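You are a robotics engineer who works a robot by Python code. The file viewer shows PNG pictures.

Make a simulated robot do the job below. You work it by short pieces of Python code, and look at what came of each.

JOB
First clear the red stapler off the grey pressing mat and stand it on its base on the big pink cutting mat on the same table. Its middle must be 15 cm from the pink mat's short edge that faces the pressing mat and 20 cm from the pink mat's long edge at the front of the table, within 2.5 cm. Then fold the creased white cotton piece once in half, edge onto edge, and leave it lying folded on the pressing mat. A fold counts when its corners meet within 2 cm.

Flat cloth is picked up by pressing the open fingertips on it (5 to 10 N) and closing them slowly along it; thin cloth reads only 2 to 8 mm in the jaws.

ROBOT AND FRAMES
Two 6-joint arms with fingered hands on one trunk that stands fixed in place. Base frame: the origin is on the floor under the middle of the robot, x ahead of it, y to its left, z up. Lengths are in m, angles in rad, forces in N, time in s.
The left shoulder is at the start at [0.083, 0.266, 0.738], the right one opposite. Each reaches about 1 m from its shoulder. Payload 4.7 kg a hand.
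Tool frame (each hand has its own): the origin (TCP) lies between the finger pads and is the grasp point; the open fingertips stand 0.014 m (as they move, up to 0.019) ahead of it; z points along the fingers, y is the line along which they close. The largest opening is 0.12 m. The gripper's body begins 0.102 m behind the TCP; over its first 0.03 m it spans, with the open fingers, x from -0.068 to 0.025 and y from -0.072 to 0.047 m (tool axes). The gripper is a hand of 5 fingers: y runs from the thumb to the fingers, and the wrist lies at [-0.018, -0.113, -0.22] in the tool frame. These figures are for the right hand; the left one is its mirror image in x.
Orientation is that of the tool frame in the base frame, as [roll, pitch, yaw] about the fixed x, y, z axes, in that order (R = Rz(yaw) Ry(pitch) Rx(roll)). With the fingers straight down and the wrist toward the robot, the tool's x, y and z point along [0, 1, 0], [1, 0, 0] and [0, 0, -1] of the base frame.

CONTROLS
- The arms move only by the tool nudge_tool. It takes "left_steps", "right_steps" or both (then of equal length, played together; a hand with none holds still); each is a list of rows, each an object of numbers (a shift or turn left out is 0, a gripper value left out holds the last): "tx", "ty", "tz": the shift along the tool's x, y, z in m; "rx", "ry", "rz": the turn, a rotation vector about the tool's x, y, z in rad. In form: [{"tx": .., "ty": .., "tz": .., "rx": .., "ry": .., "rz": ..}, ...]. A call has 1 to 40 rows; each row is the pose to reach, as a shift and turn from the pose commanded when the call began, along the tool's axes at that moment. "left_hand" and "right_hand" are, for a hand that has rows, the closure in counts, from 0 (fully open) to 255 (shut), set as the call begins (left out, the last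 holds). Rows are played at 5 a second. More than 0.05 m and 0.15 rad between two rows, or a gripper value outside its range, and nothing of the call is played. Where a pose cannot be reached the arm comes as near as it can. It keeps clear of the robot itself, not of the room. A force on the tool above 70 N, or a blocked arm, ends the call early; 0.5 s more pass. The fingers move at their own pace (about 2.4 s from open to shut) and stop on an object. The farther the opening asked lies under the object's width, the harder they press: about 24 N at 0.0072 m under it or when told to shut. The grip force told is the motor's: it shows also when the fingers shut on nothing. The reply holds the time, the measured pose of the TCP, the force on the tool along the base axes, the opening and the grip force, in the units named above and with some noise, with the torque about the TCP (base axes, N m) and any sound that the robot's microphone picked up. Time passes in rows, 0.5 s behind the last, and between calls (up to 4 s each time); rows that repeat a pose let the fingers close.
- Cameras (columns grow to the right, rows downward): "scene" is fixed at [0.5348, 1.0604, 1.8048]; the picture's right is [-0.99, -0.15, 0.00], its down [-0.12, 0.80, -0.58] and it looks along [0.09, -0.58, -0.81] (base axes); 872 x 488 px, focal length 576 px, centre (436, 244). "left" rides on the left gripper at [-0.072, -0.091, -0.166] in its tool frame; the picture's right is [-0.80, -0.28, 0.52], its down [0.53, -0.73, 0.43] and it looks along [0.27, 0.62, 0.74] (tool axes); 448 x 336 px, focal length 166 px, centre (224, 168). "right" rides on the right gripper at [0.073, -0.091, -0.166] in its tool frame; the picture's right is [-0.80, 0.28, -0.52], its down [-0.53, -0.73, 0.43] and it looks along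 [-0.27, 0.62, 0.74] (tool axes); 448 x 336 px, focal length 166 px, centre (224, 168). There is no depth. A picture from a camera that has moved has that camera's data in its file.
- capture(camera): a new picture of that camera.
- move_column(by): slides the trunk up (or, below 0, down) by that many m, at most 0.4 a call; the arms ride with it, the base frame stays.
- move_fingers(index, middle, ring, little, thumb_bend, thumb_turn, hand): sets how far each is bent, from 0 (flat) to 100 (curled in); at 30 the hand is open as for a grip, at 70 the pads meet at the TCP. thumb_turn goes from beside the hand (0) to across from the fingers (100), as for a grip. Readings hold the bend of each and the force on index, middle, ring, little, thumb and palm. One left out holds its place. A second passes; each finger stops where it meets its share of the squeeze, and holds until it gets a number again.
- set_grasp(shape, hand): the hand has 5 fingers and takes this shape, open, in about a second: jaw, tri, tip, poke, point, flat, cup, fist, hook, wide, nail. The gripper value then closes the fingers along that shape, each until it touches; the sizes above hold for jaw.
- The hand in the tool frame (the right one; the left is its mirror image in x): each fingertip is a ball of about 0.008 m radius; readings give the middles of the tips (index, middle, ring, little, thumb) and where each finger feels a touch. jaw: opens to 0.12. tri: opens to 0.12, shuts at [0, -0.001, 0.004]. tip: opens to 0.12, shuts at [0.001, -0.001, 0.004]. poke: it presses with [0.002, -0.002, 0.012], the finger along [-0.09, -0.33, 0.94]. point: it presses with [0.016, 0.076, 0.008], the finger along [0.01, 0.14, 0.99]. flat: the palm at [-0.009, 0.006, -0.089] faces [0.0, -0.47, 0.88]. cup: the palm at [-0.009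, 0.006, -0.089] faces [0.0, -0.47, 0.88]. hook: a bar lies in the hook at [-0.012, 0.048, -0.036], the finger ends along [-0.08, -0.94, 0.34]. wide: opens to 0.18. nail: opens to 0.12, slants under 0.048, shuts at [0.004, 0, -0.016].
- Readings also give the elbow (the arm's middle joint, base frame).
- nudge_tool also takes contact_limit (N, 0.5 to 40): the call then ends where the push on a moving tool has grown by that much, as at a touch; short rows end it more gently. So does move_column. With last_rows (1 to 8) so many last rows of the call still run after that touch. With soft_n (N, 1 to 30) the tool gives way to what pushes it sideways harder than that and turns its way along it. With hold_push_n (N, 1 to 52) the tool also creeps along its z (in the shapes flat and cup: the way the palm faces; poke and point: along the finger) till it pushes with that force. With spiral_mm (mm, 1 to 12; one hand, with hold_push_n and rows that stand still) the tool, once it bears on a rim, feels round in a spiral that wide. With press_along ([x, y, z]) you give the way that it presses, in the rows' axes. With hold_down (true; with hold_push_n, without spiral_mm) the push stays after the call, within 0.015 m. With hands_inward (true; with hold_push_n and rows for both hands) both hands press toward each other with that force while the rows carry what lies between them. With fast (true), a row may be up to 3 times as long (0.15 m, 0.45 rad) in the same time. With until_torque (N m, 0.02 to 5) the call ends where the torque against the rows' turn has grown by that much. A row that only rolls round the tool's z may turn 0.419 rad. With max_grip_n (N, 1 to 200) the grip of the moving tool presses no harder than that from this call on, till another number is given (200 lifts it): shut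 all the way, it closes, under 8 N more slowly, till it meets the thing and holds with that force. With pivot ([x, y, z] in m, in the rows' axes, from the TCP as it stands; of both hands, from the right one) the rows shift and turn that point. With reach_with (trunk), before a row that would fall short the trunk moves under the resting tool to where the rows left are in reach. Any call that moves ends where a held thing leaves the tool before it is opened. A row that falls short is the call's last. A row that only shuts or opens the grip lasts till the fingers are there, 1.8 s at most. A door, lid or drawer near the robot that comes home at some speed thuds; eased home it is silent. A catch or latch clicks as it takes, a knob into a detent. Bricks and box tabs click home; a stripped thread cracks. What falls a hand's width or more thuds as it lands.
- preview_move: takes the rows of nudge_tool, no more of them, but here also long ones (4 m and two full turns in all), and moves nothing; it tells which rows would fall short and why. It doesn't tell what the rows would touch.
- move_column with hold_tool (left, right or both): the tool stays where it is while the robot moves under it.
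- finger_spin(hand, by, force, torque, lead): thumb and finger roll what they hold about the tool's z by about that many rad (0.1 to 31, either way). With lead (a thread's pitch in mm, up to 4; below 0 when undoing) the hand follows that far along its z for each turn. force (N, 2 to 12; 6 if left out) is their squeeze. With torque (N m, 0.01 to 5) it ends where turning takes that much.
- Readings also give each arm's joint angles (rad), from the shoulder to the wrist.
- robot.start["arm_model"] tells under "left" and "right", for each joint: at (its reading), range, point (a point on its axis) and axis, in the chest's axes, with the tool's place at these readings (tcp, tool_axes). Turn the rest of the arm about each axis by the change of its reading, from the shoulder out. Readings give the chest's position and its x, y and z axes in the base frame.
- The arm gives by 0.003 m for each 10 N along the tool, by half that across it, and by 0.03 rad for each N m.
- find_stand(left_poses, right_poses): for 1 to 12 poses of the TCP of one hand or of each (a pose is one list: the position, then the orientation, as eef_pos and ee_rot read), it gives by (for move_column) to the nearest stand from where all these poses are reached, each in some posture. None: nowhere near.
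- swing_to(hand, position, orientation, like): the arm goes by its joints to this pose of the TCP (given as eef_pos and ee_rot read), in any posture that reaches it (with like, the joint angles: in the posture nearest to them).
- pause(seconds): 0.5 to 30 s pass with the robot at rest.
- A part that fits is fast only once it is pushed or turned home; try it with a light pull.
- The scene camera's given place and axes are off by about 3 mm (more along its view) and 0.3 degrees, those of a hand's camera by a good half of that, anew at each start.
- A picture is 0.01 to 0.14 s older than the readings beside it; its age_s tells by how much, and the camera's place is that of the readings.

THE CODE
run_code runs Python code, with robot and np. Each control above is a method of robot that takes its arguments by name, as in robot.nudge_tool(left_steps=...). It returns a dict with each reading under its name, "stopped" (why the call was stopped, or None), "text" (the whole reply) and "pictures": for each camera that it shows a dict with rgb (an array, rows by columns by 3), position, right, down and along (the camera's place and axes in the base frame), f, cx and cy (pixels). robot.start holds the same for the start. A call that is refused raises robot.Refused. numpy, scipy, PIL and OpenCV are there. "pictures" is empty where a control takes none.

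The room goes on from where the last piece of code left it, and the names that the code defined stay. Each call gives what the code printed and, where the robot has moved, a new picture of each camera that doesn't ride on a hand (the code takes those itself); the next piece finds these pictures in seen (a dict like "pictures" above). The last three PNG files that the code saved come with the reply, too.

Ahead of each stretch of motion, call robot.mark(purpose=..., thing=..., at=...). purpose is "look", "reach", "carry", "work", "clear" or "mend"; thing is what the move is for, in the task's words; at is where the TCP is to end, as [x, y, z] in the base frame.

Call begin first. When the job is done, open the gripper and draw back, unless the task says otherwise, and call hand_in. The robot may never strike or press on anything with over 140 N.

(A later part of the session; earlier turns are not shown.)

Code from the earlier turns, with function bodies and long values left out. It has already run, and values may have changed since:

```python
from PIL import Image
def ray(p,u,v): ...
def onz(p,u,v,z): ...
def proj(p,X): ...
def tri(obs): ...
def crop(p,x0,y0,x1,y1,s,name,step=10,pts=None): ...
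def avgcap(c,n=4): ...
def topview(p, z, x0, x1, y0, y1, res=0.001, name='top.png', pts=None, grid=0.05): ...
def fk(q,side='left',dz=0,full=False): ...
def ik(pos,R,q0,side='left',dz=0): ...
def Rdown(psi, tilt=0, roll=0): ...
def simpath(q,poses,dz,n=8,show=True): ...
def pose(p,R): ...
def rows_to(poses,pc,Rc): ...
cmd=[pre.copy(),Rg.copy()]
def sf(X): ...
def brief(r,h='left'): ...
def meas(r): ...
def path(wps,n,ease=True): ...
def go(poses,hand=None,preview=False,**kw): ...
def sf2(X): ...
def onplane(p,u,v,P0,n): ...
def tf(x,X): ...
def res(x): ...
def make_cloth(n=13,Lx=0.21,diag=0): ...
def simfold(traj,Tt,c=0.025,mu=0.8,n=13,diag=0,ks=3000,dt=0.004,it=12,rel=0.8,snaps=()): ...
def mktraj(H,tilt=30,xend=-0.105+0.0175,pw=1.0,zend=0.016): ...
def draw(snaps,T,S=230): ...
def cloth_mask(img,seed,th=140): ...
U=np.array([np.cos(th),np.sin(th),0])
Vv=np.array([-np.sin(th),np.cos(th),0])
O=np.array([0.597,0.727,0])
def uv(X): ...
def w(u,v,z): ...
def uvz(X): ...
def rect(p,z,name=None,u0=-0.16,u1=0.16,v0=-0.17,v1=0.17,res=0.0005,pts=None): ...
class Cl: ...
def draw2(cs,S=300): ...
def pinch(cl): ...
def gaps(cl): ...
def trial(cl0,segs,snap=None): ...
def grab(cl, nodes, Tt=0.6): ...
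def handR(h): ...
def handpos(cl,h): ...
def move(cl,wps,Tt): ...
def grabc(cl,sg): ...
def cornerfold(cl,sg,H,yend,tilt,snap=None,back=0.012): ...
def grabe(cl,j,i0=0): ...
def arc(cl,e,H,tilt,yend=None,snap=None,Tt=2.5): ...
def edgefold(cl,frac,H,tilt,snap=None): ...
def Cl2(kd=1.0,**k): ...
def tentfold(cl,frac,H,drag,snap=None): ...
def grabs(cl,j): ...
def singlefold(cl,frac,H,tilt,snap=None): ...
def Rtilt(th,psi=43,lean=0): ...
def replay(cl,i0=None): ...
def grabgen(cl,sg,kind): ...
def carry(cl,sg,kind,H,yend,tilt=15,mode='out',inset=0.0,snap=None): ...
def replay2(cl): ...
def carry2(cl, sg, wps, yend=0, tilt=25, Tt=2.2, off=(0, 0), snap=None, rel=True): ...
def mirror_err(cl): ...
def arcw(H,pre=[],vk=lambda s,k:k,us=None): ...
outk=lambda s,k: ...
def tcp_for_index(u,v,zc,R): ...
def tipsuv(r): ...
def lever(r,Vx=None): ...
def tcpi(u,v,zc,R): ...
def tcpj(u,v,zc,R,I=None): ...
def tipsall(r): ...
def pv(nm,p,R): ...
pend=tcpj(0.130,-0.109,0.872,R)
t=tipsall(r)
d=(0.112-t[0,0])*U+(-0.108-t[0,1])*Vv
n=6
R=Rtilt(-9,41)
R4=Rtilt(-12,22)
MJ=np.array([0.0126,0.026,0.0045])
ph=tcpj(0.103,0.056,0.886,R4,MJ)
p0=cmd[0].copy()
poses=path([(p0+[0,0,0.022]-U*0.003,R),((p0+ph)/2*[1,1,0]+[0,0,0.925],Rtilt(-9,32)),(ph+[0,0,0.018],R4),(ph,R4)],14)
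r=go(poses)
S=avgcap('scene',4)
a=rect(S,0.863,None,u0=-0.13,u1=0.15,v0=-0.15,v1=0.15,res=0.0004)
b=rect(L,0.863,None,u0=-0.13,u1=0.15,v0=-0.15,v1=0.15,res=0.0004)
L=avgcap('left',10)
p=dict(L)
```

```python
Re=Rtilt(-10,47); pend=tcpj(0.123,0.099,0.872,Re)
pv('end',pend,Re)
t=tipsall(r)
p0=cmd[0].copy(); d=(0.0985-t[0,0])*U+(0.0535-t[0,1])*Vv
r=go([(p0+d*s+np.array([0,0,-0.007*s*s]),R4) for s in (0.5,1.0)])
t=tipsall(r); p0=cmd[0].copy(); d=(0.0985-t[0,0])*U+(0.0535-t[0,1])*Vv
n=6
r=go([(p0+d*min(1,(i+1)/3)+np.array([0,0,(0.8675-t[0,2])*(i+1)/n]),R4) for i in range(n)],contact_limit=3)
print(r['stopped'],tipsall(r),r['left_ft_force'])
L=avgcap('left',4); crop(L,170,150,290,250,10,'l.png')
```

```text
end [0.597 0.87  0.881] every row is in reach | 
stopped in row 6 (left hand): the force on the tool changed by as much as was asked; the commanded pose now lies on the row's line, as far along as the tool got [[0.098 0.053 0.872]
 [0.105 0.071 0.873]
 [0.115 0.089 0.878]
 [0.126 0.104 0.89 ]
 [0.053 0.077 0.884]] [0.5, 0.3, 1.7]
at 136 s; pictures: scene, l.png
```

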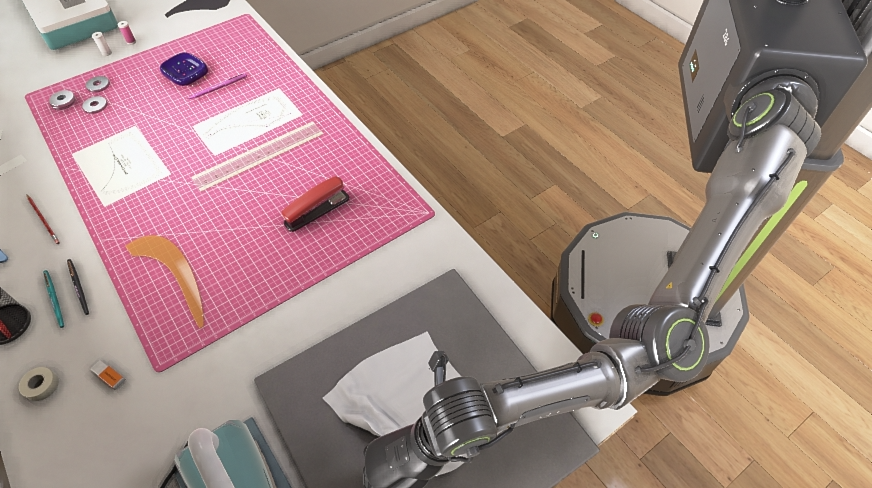

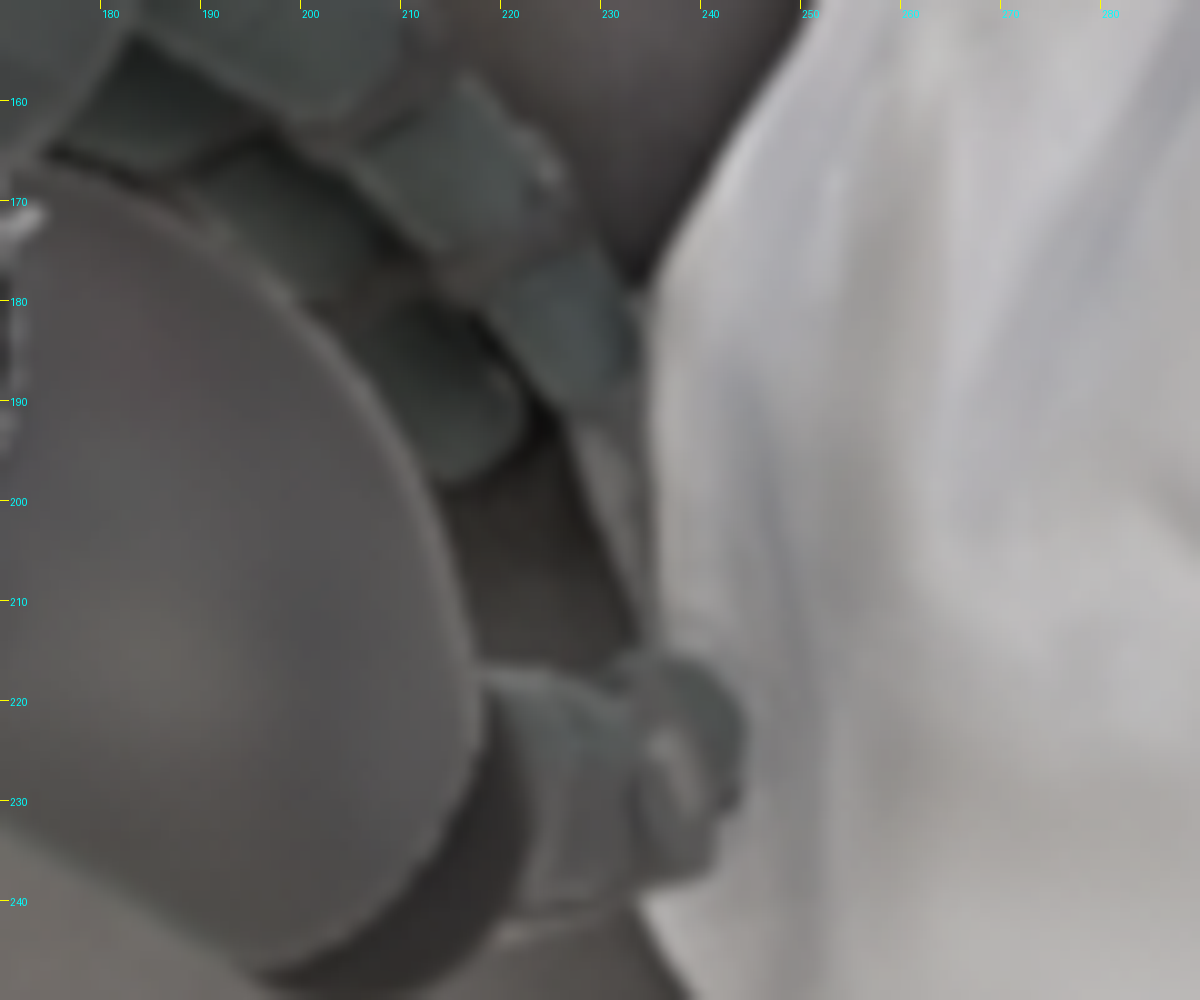

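```python
t=tipsall(r)[0]
Rm_=Rtilt(-11,34)
poses=[(cmd[0].copy(),R4)]*2+path([(tcpj(0.113,0.074,t[2],Rm_),Rm_),(tcpj(0.123,0.098,t[2],Re),Re)],12)
r=go(poses,hold_push_n=4)
print(tipsall(r),r['left_ft_force'],r['stopped'])
L=avgcap('left',4); crop(L,150,130,310,270,8,'l.png')
S=avgcap('scene',4)
a=rect(S,0.863,None,u0=-0.12,u1=0.16,v0=-0.15,v1=0.15,res=0.0004)
b=rect(L,0.863,None,u0=-0.12,u1=0.16,v0=-0.15,v1=0.15,res=0.0004)
Image.fromarray(np.hstack([a,b])).save('r.png')
```

```text
[[0.12  0.096 0.872]
 [0.119 0.115 0.873]
 [0.121 0.135 0.877]
 [0.124 0.153 0.89 ]
 [0.069 0.099 0.881]] [1.4, -2.3, 6.3] None
at 139 s; pictures: scene, l.png, r.png
```

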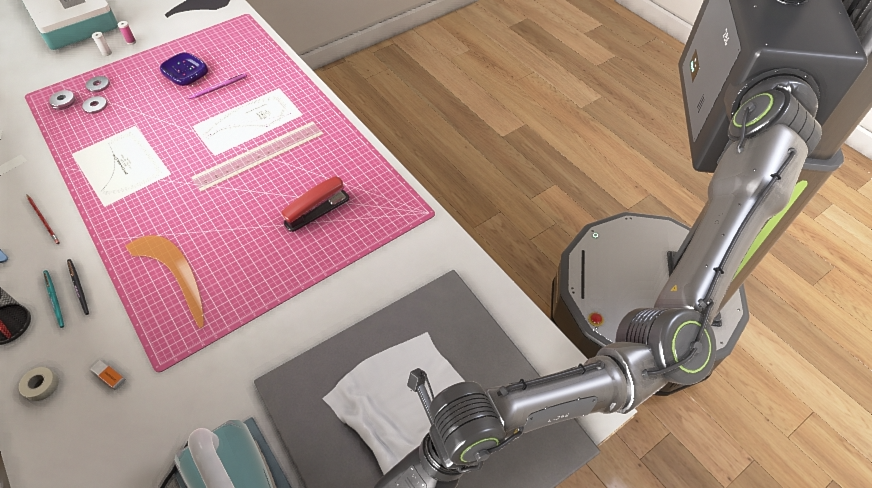

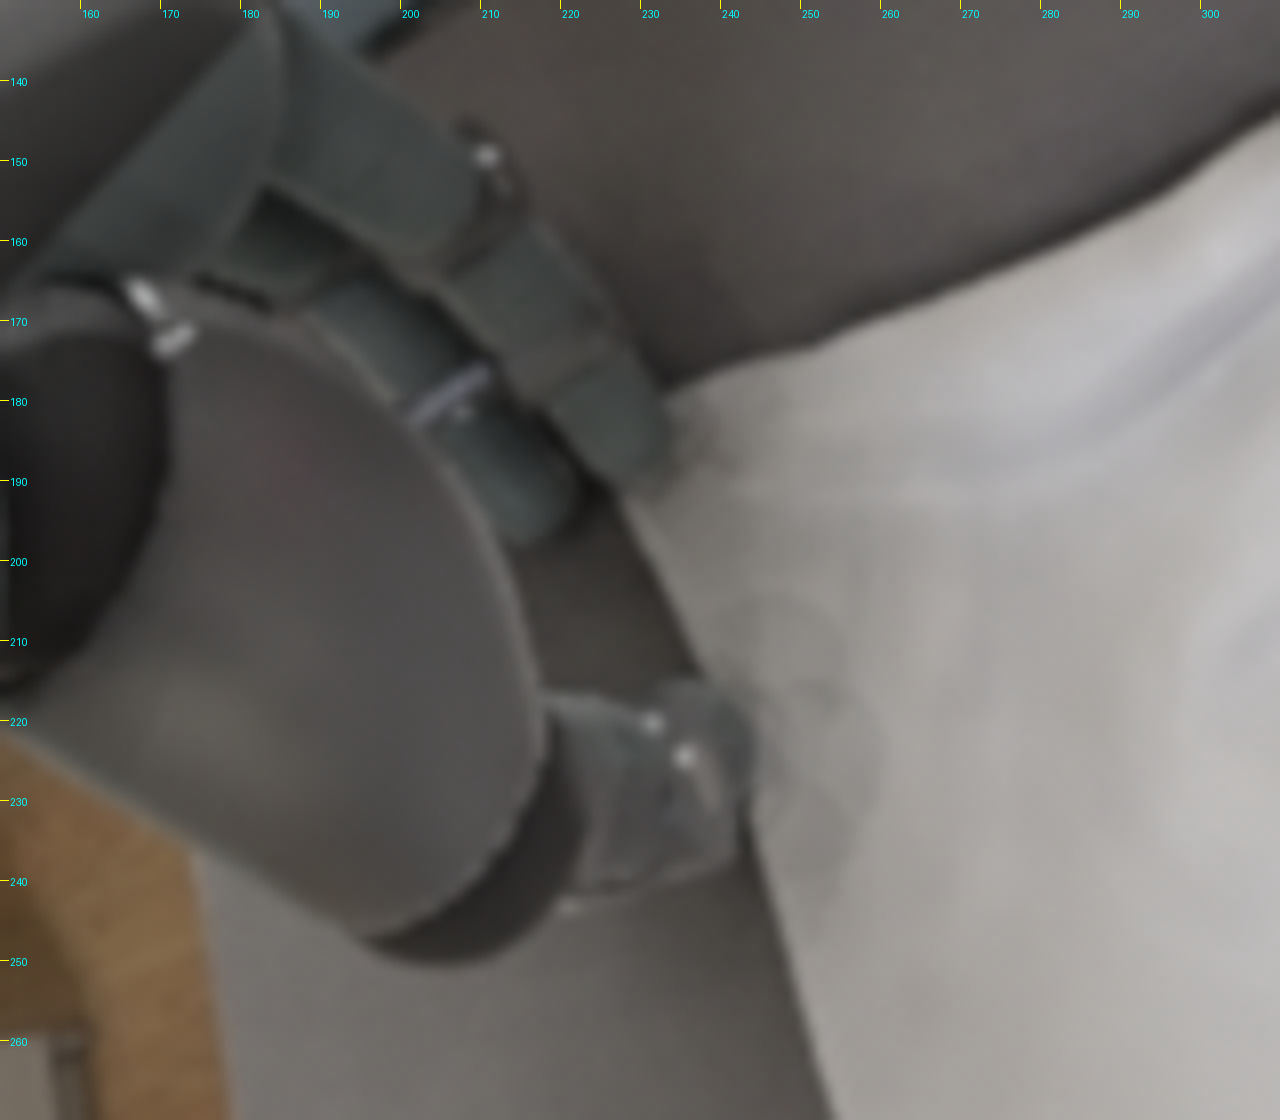

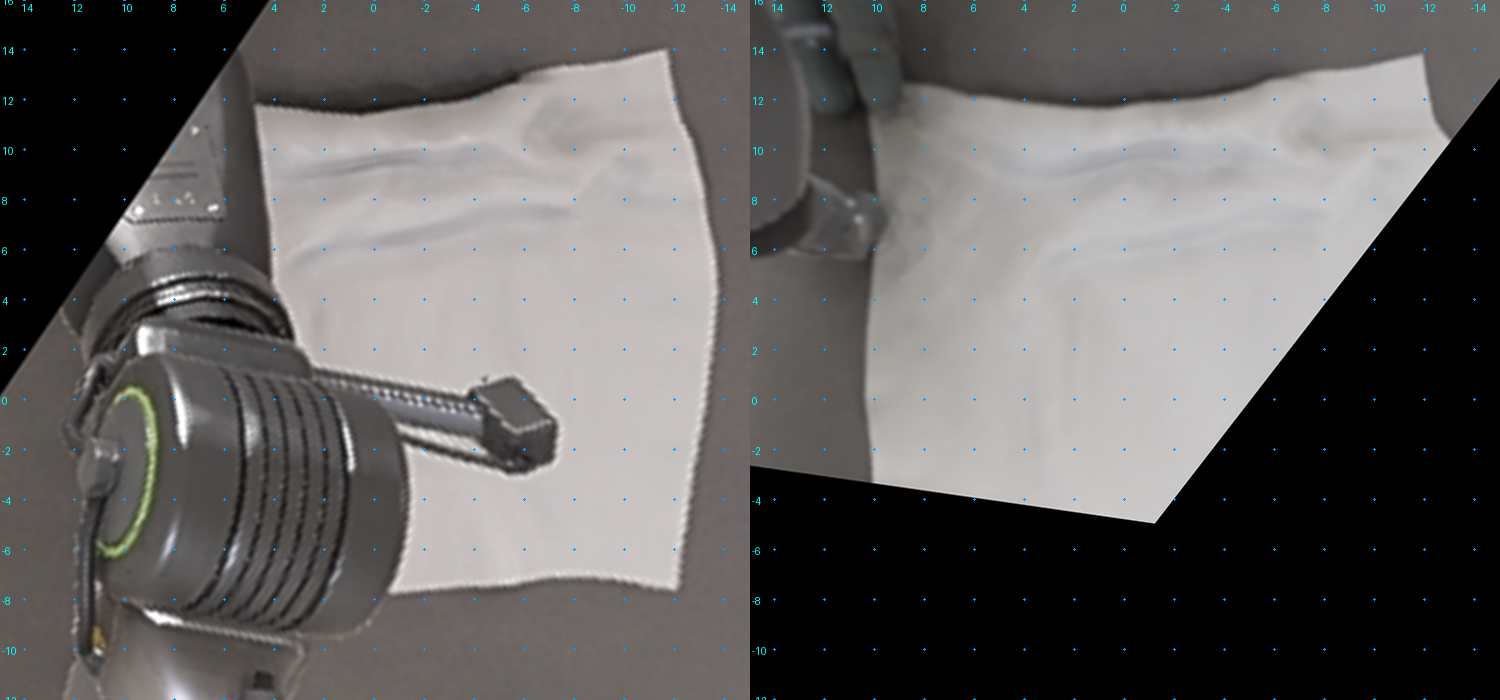

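```python
R=Rtilt(-10,43)
ph=tcpj(0.1075,-0.015,0.882,R)
robot.mark(purpose='mend',thing='white cotton piece (straighten the far edge)',at=[float(x) for x in tcpj(0.126,-0.015,0.872,R)])
p0=cmd[0].copy()
poses=path([(p0+[0,0,0.016]-Vv*0.004,Re),((p0+ph)/2*[1,1,0]+[0,0,0.912],R),(ph+[0,0,0.010]+Vv*0.004,R),(ph,R)],11)
r=go(poses)
t=tipsall(r); p0=cmd[0].copy(); d=(0.1075-t[0,0])*U
n=6
r=go([(p0+d*min(1,(i+1)/3)+np.array([0,0,(0.868-t[0,2])*(i+1)/n]),R) for i in range(n)],contact_limit=3)
print(r['stopped'],tipsall(r),r['left_ft_force'])
L=avgcap('left',3); crop(L,170,150,290,250,8,'l0.png')
p0=cmd[0].copy()
r=go([(p0,R)]*2+path([(p0+U*0.019,R)],6),hold_push_n=4)
print(tipsall(r),r['left_ft_force'],r['stopped'])
L=avgcap('left',4); S=avgcap('scene',4)
a=rect(S,0.863,None,u0=-0.12,u1=0.16,v0=-0.15,v1=0.15,res=0.0004)
b=rect(L,0.863,None,u0=-0.12,u1=0.16,v0=-0.15,v1=0.15,res=0.0004)
Image.fromarray(np.hstack([a,b])).save('r.png')
```

```text
stopped in row 6 (left hand): the force on the tool changed by as much as was asked; the commanded pose now lies on the row's line, as far along as the tool got [[ 0.106 -0.011  0.873]
 [ 0.106  0.008  0.874]
 [ 0.108  0.028  0.879]
 [ 0.112  0.046  0.892]
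 [ 0.055 -0.006  0.883]] [0.3, -0.2, 1.4]
[[ 0.125 -0.012  0.873]
 [ 0.126  0.008  0.871]
 [ 0.128  0.028  0.878]
 [ 0.133  0.046  0.89 ]
 [ 0.075 -0.004  0.882]] [-3.9, -1.2, 7.1] None
at 146 s; pictures: scene, l0.png, r.png
```

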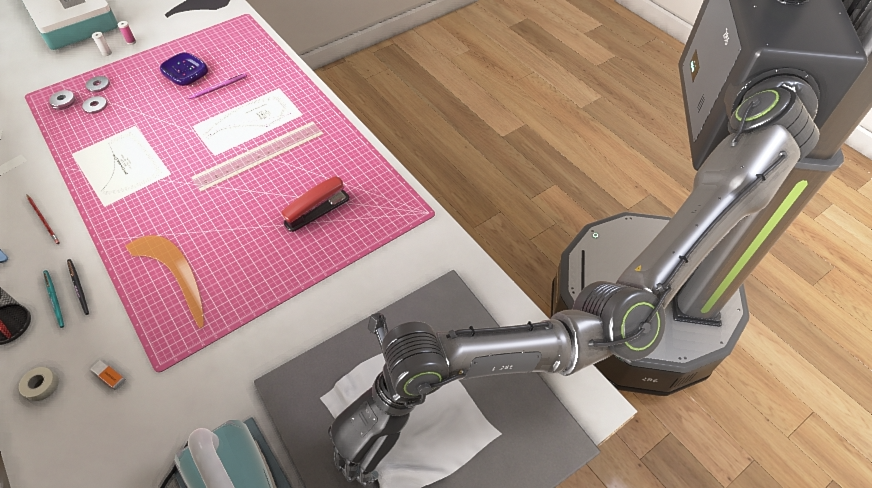

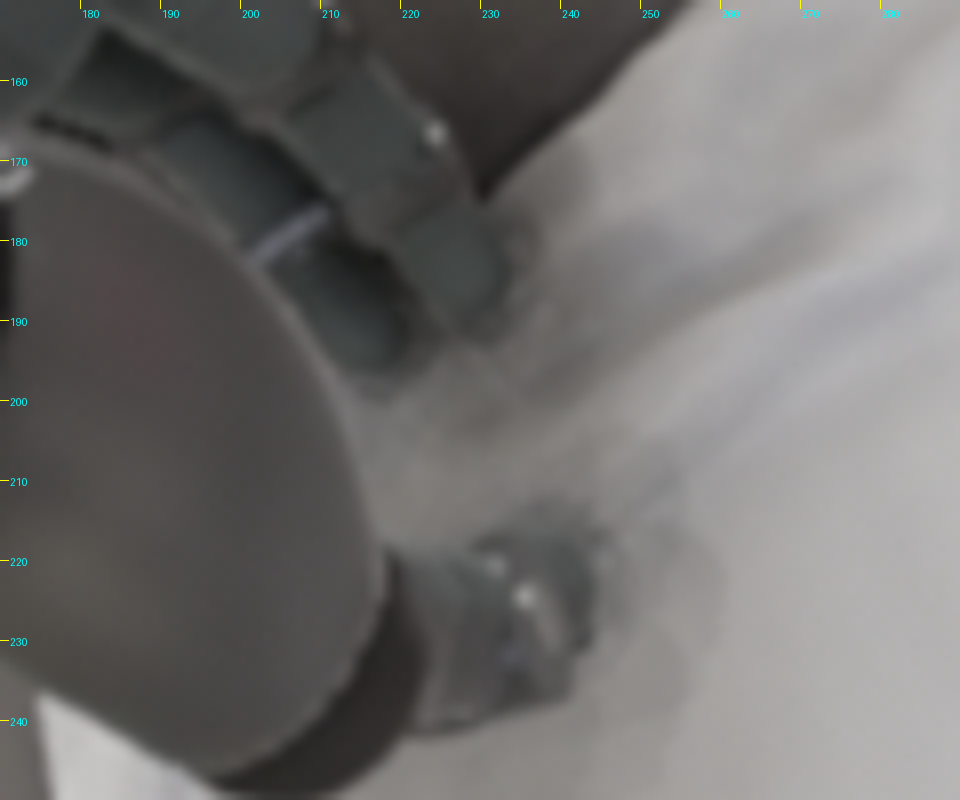

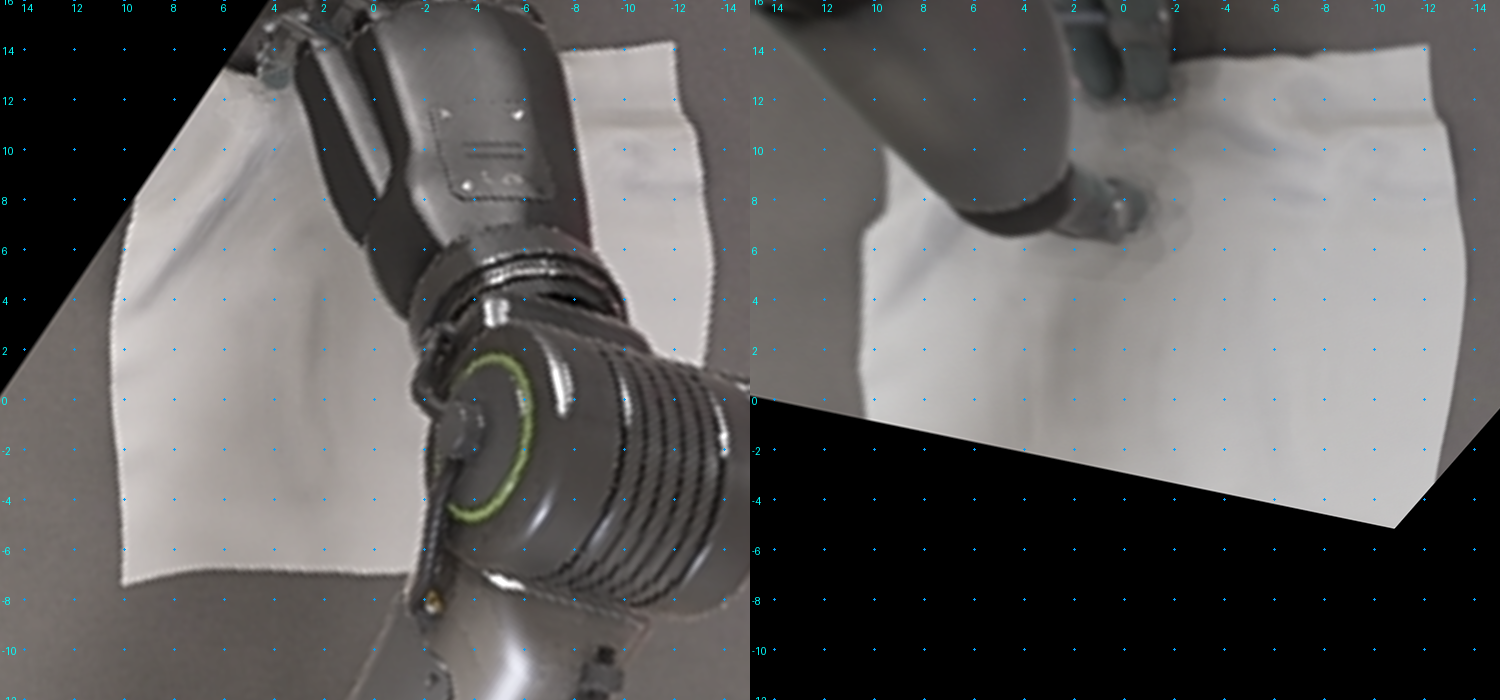

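```python
TH=np.array([0.0,-0.026,0.004])
Rt1=Rtilt(25,43)
ph=tcpj(-0.060,-0.110,0.888,Rt1,TH)
robot.mark(purpose='reach',thing='white cotton piece (near right corner)',at=[float(x) for x in tcpj(-0.060,-0.110,0.874,Rt1,TH)])
p0=cmd[0].copy()
poses=path([(p0+[0,0,0.018]-U*0.004,Rtilt(-8,43)),((p0+ph)/2*[1,1,0]+[0,0,0.935],Rtilt(8,43)),(ph+[0,0,0.012]+U*0.004,Rtilt(23,43)),(ph,Rt1)],15)
r=go(poses)
print(r['stopped'],tipsall(r))
L=avgcap('left',6); S=avgcap('scene',6)
a=rect(S,0.863,None,u0=-0.12,u1=0.16,v0=-0.15,v1=0.15,res=0.0004)
b=rect(L,0.863,None,u0=-0.12,u1=0.16,v0=-0.15,v1=0.15,res=0.0004)
Image.fromarray(np.hstack([a,b])).save('r.png')
crop(L,170,150,290,270,9,'l.png')
```

```text
None [[-0.014 -0.117  0.907]
 [-0.015 -0.097  0.907]
 [-0.016 -0.077  0.913]
 [-0.019 -0.059  0.926]
 [-0.062 -0.11   0.885]]
at 150 s; pictures: scene, r.png, l.png
```

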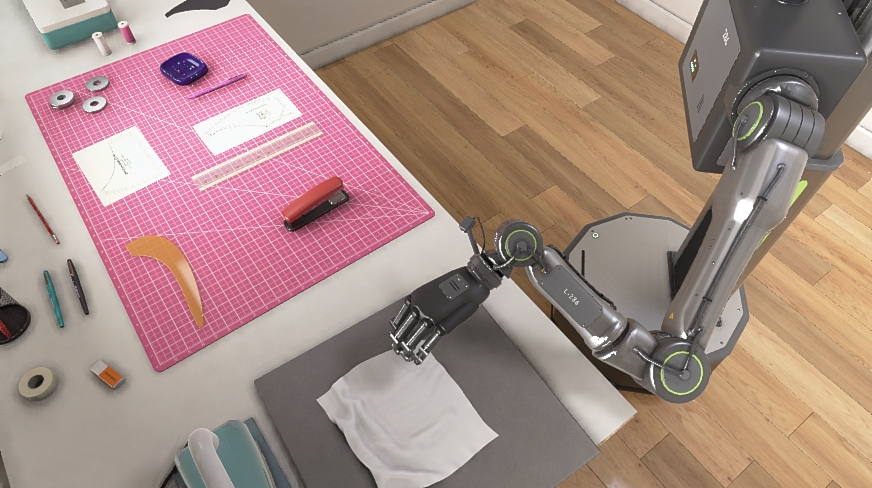

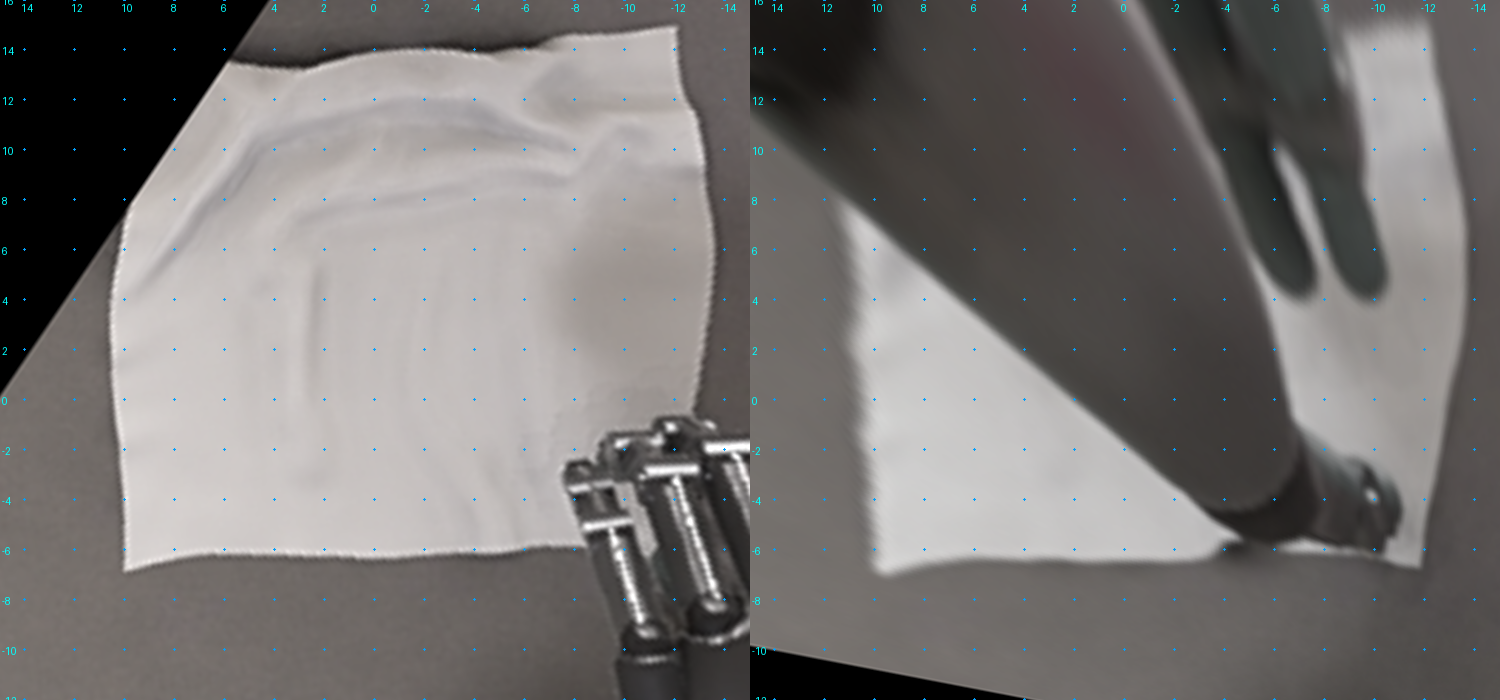

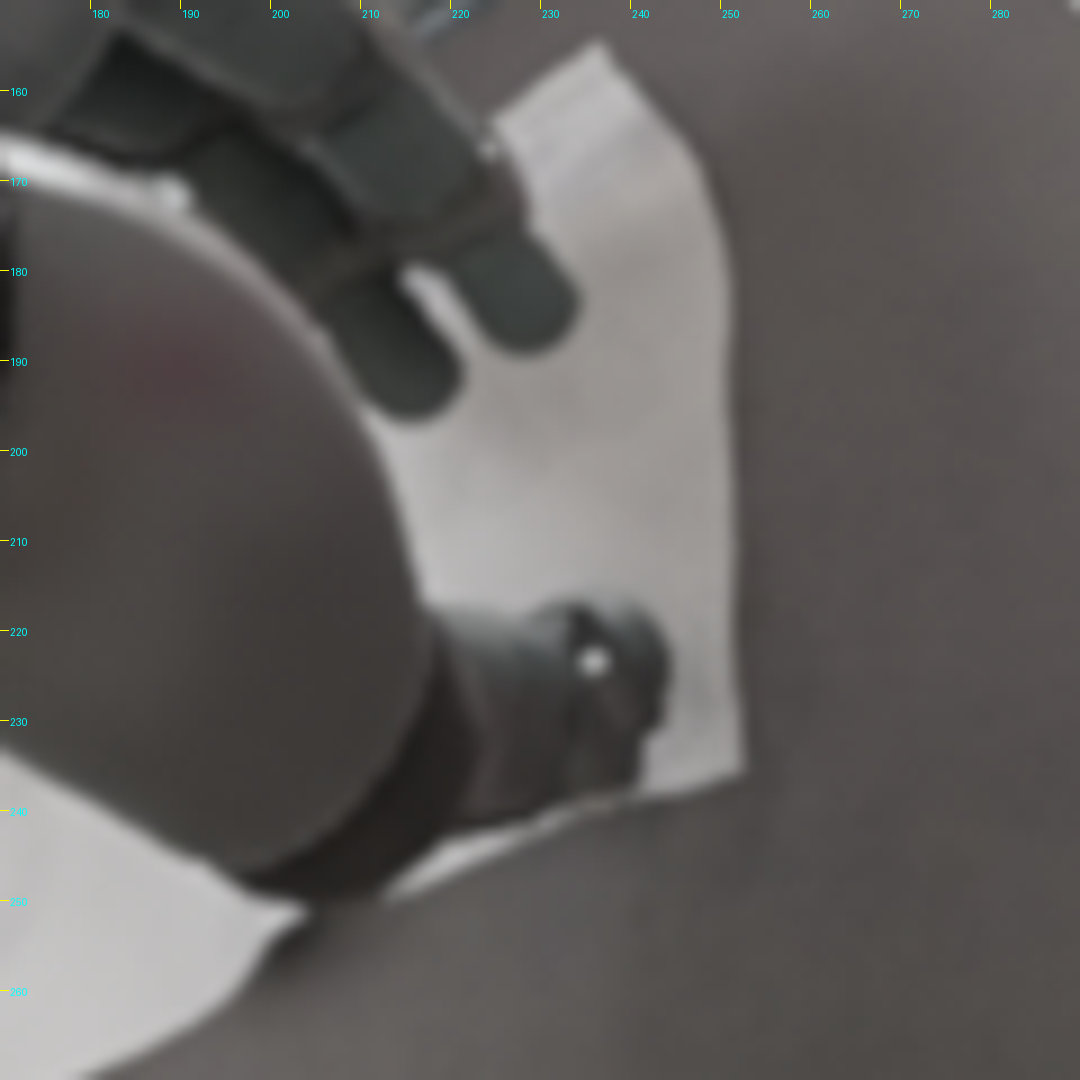

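```python
print('c1',uvz(onz(L,252.6,235.6,0.863)))
t=tipsall(r)[4]; p0=cmd[0].copy(); d=(-0.0585-t[0])*U+(-0.110-t[1])*Vv
n=8
r=go([(p0+d*min(1,(i+1)/4)+np.array([0,0,(0.868-t[2])*(i+1)/n]),Rt1) for i in range(n)],contact_limit=3)
print(r['stopped'],tipsall(r),r['left_ft_force'])
L=avgcap('left',3); crop(L,170,150,290,270,8,'l0.png')
p0=cmd[0].copy(); pe=p0+Vv*0.035+U*0.004
robot.mark(purpose='work',thing='white cotton piece (raise an arch in the near edge)',at=[float(x) for x in pe])
r=go([(p0,Rt1)]*2+path([(p0+Vv*0.018+U*0.001,Rt1),(pe,Rt1)],9),hold_push_n=4)
print(tipsall(r),r['left_ft_force'],r['stopped'])
L=avgcap('left',4); S=avgcap('scene',4)
crop(L,120,150,290,300,7,'l.png')
a=rect(S,0.863,None,u0=-0.12,u1=0.16,v0=-0.15,v1=0.15,res=0.0004)
b=rect(L,0.863,None,u0=-0.12,u1=0.16,v0=-0.15,v1=0.15,res=0.0004)
Image.fromarray(np.hstack([a,b])).save('r.png')
```

```text
c1 [-0.067 -0.118  0.863]
stopped in row 8 (left hand): the force on the tool changed by as much as was asked; the commanded pose now lies on the row's line, as far along as the tool got [[-0.01  -0.118  0.894]
 [-0.01  -0.097  0.894]
 [-0.011 -0.078  0.9  ]
 [-0.015 -0.06   0.913]
 [-0.055 -0.111  0.873]] [-1.0, -1.3, 2.9]
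[[-0.007 -0.085  0.894]
 [-0.007 -0.065  0.894]
 [-0.008 -0.045  0.9  ]
 [-0.012 -0.027  0.913]
 [-0.053 -0.078  0.873]] [0.8, -2.1, 3.9] None
at 155 s; pictures: scene, l0.png, l.png, r.png
```

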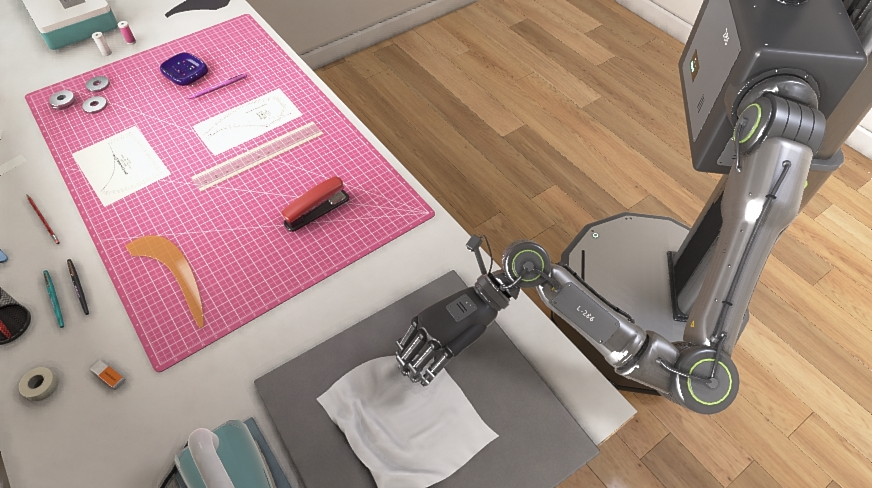

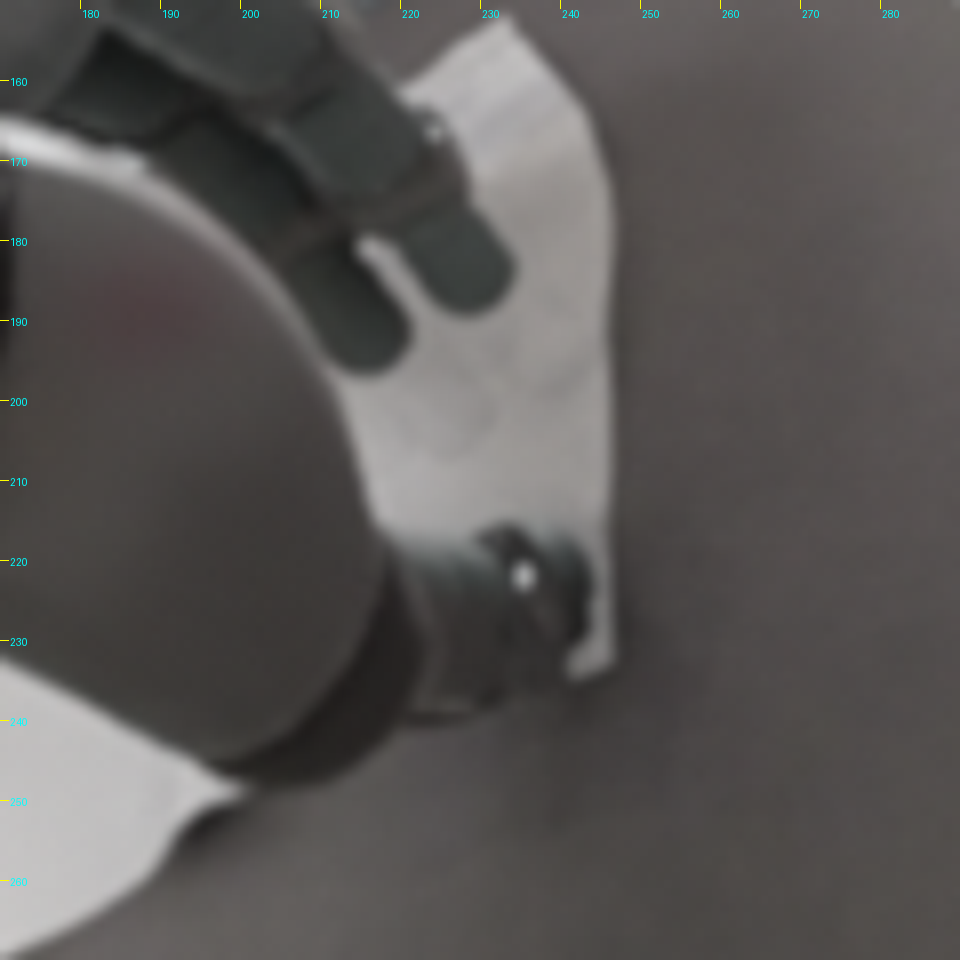

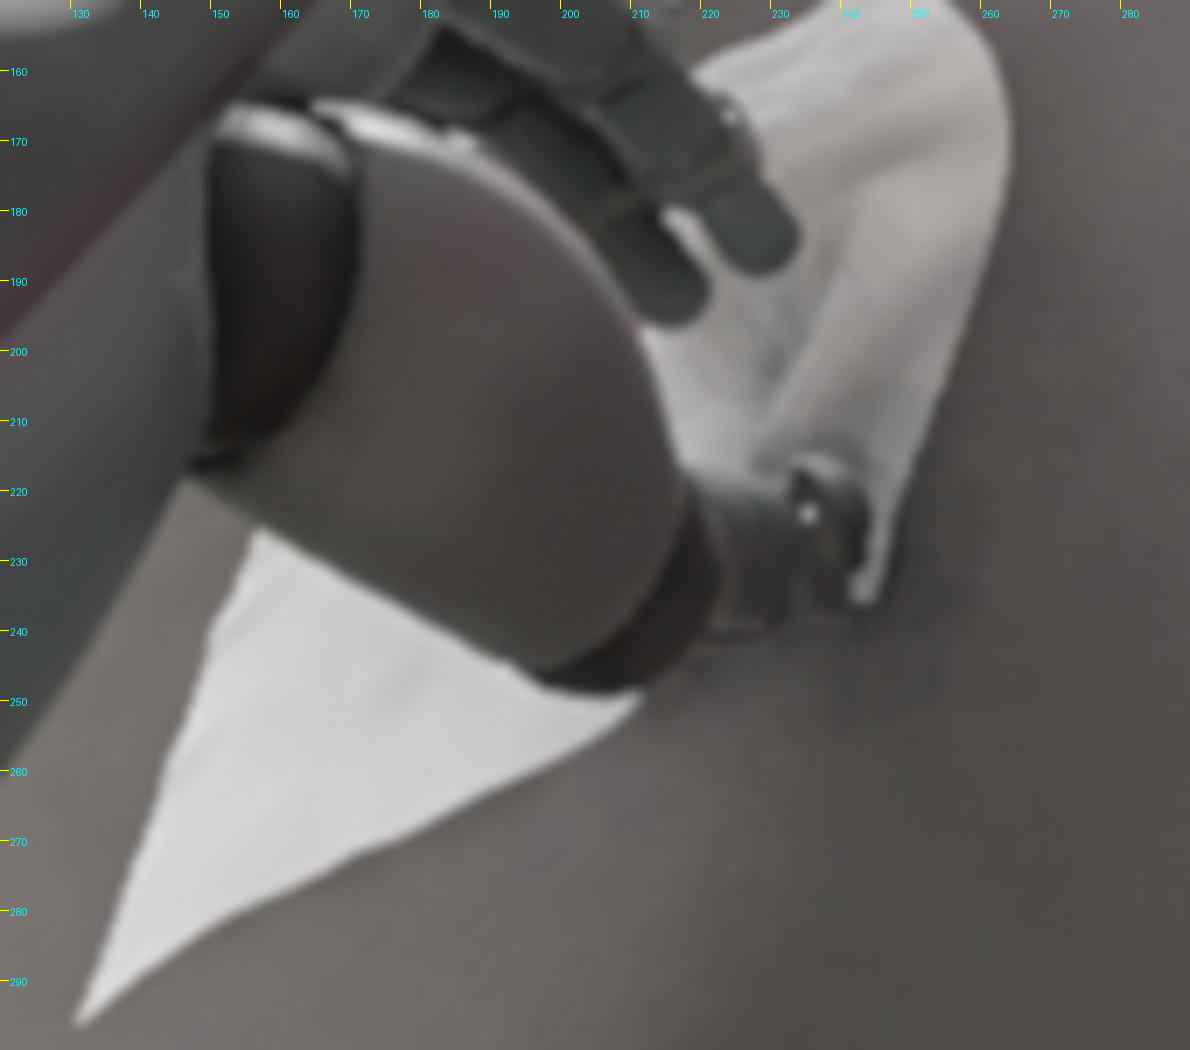

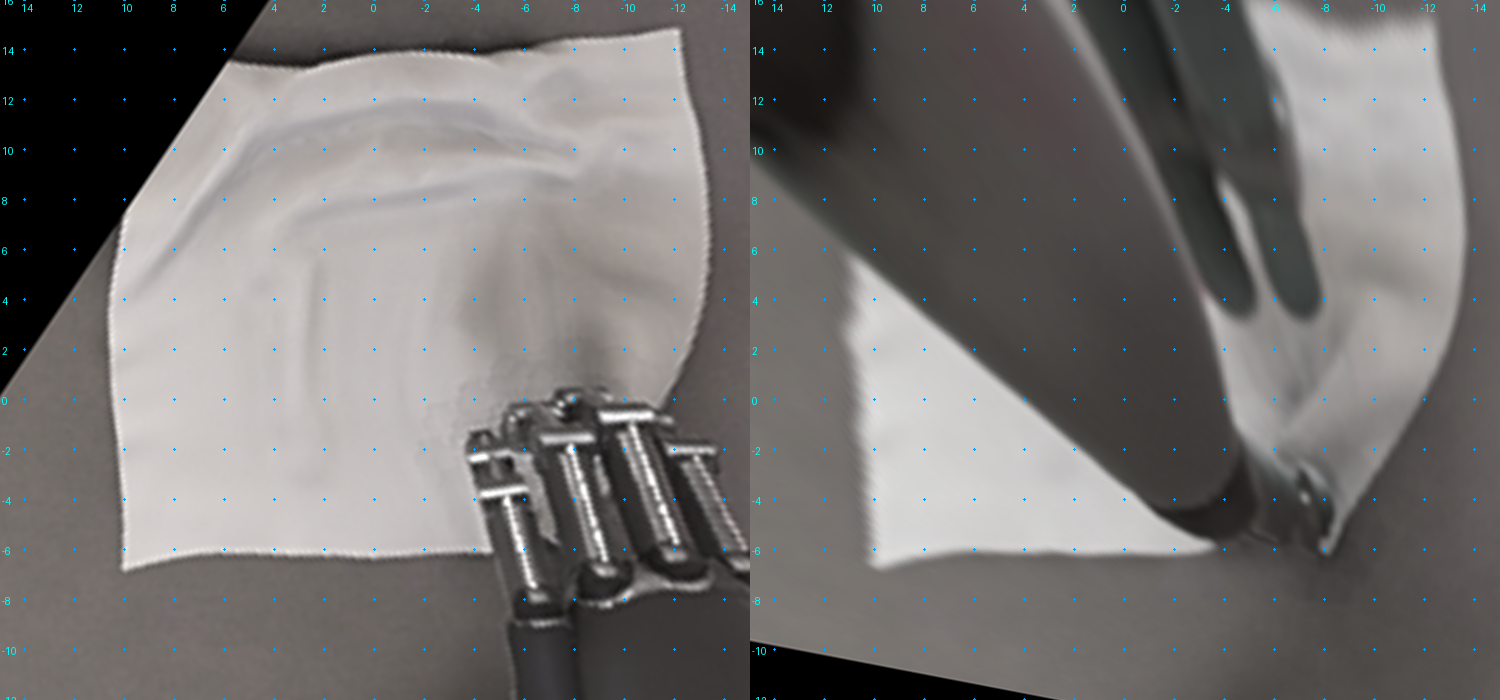

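```python
Rs=Rtilt(38,38)
ph=tcpj(-0.086,-0.056,0.877,Rs,TH)
robot.mark(purpose='reach',thing='white cotton piece (thumb under the near edge at the right corner)',at=[float(x) for x in tcpj(-0.045,-0.06,0.877,Rs,TH)])
poses=path([(tcpj(-0.056,-0.079,0.881,Rtilt(27,43),TH),Rtilt(27,43)),(tcpj(-0.078,-0.074,0.883,Rtilt(33,41),TH),Rtilt(33,41)),(ph,Rs)],9)
r=go(poses)
print(tipsall(r),r['left_ft_force'],r['stopped'])
L=avgcap('left',6); S=avgcap('scene',6)
crop(L,170,150,290,270,9,'l.png')
crop(S,370,320,480,420,10,'s.png')
```

```text
[[-0.046 -0.066  0.905]
 [-0.044 -0.046  0.906]
 [-0.045 -0.026  0.911]
 [-0.05  -0.008  0.923]
 [-0.087 -0.055  0.875]] [-0.5, -1.2, 0.3] None
at 157 s; pictures: scene, l.png, s.png
```

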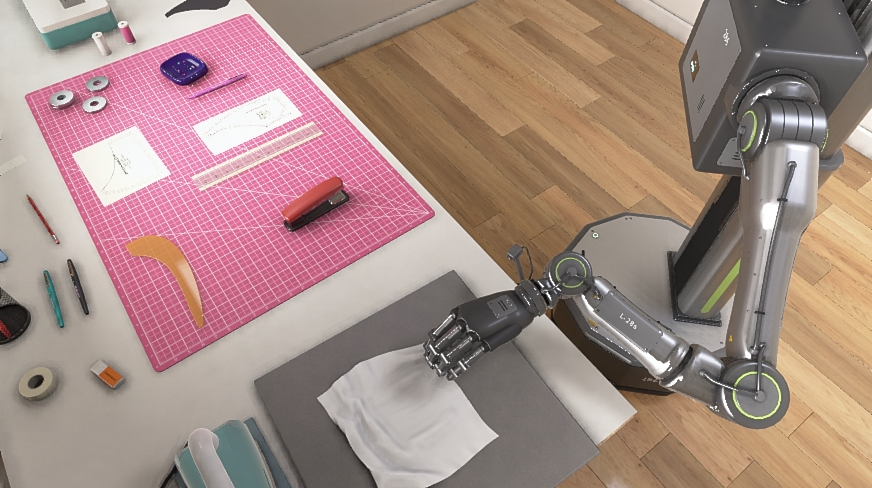

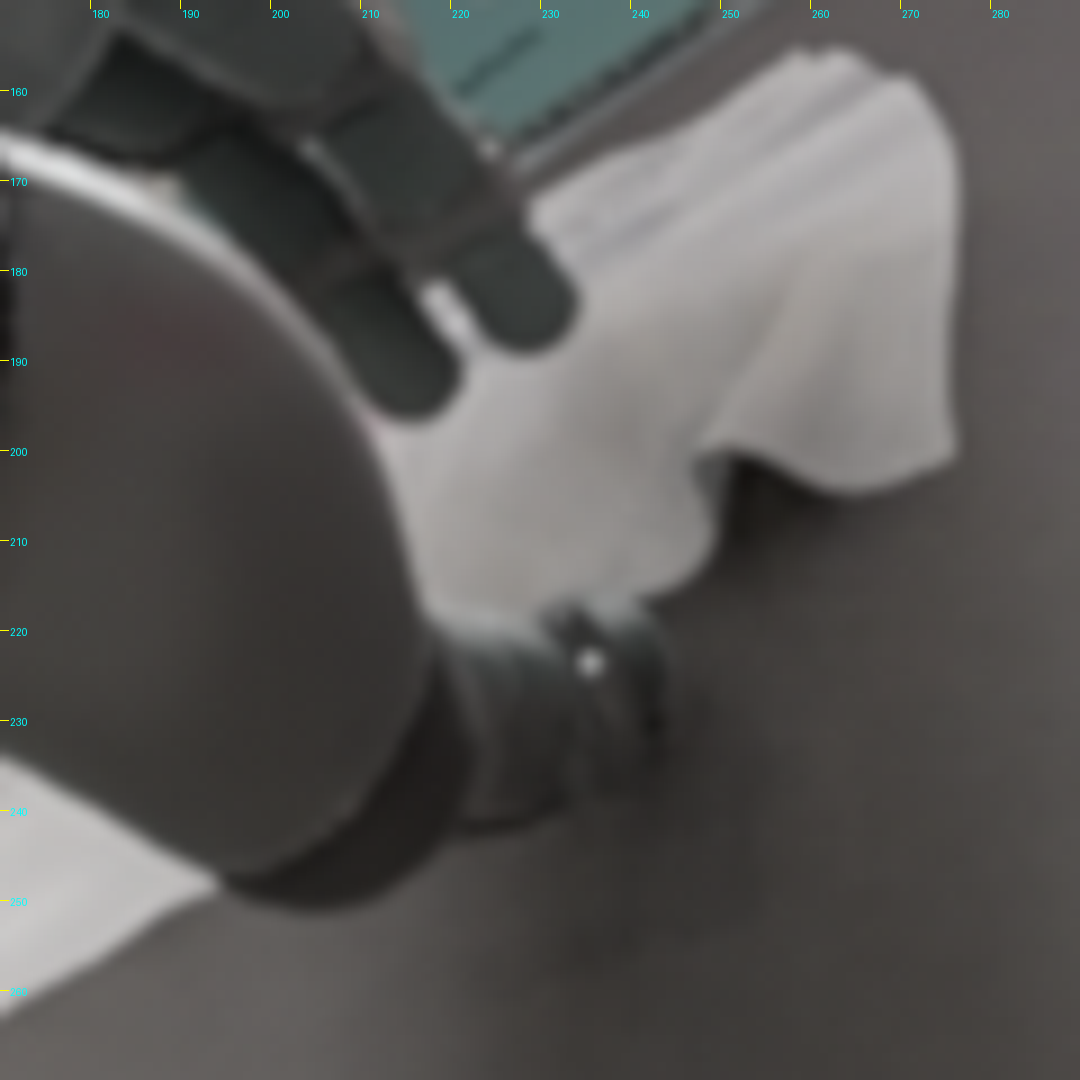

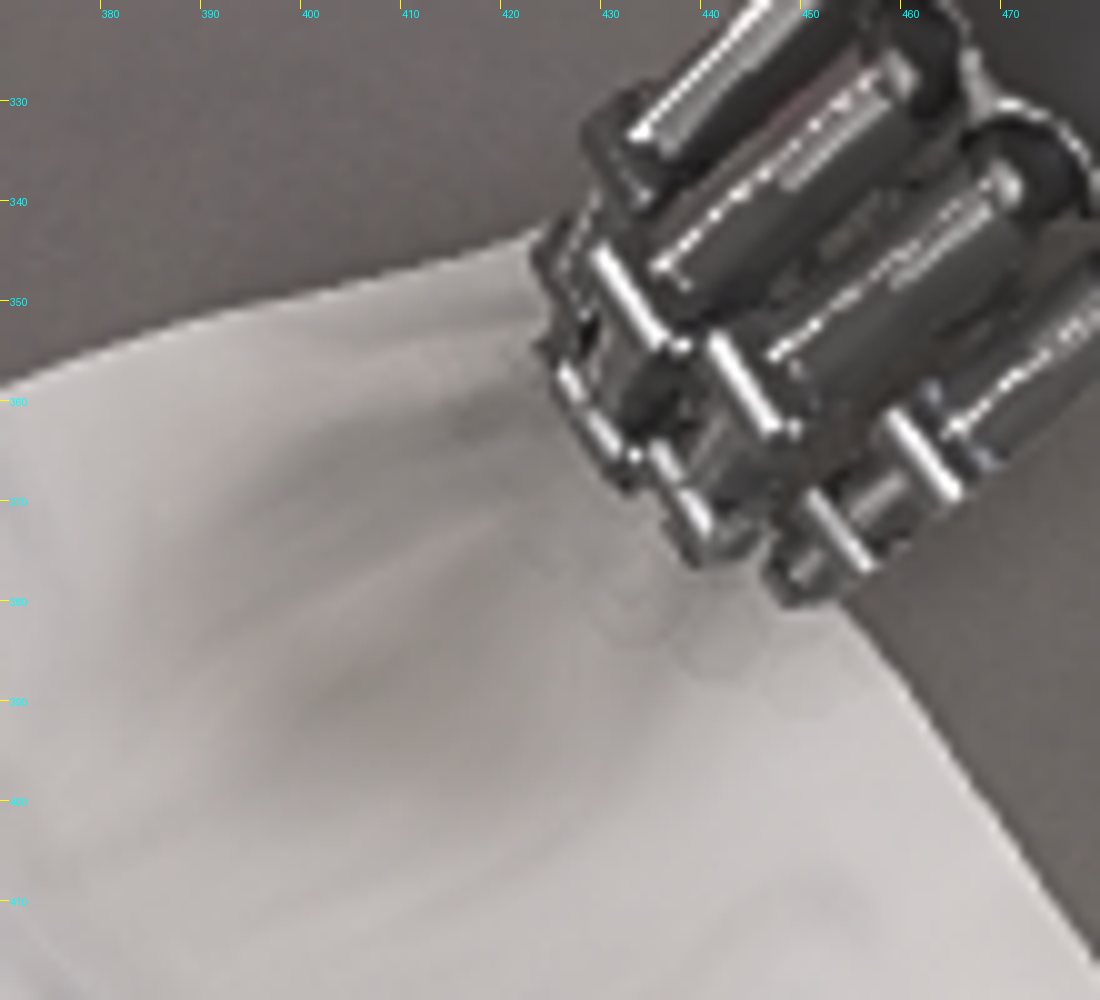

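```python
def onu(p,px,py,u):
    o_=np.array(p['position']); d=np.array(p['along'])+(px-p['cx'])/p['f']*np.array(p['right'])+(py-p['cy'])/p['f']*np.array(p['down'])
    s=(u-(o_-O)@U)/(d@U); return o_+s*d
L=avgcap('left',10)
crop(L,225,180,290,230,18,'l.png',step=5)
print('tip',uvz(onz(L,276.2,200.7,0.863)),'foot r',uvz(onz(L,265,204.5,0.863)),'foot l',uvz(onz(L,241,216,0.863)))
for q in [(270,203.3),(265,204.5),(260,203.5),(255,200.8),(250,199.3),(247.3,201),(248.5,205),(249.3,209),(247,213.5),(241,216)]:
    print(q,uvz(onu(L,*q,-0.061)),uvz(onu(L,*q,-0.057)))
```

```text
tip [-0.068 -0.107  0.863] foot r [-0.062 -0.093  0.863] foot l [-0.055 -0.058  0.863]
(270, 203.3) [-0.061 -0.099  0.86 ] [-0.057 -0.098  0.858]
(265, 204.5) [-0.061 -0.093  0.862] [-0.057 -0.092  0.86 ]
(260, 203.5) [-0.061 -0.089  0.867] [-0.057 -0.088  0.865]
(255, 200.8) [-0.061 -0.086  0.874] [-0.057 -0.085  0.871]
(250, 199.3) [-0.061 -0.082  0.879] [-0.057 -0.081  0.877]
(247.3, 201) [-0.061 -0.078  0.879] [-0.057 -0.077  0.877]
(248.5, 205) [-0.061 -0.076  0.873] [-0.057 -0.075  0.871]
(249.3, 209) [-0.061 -0.074  0.868] [-0.057 -0.073  0.866]
(247, 213.5) [-0.061 -0.068  0.865] [-0.057 -0.067  0.863]
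(241, 216) [-0.061 -0.06   0.866] [-0.057 -0.058  0.864]
at 157 s; pictures: l.png
```

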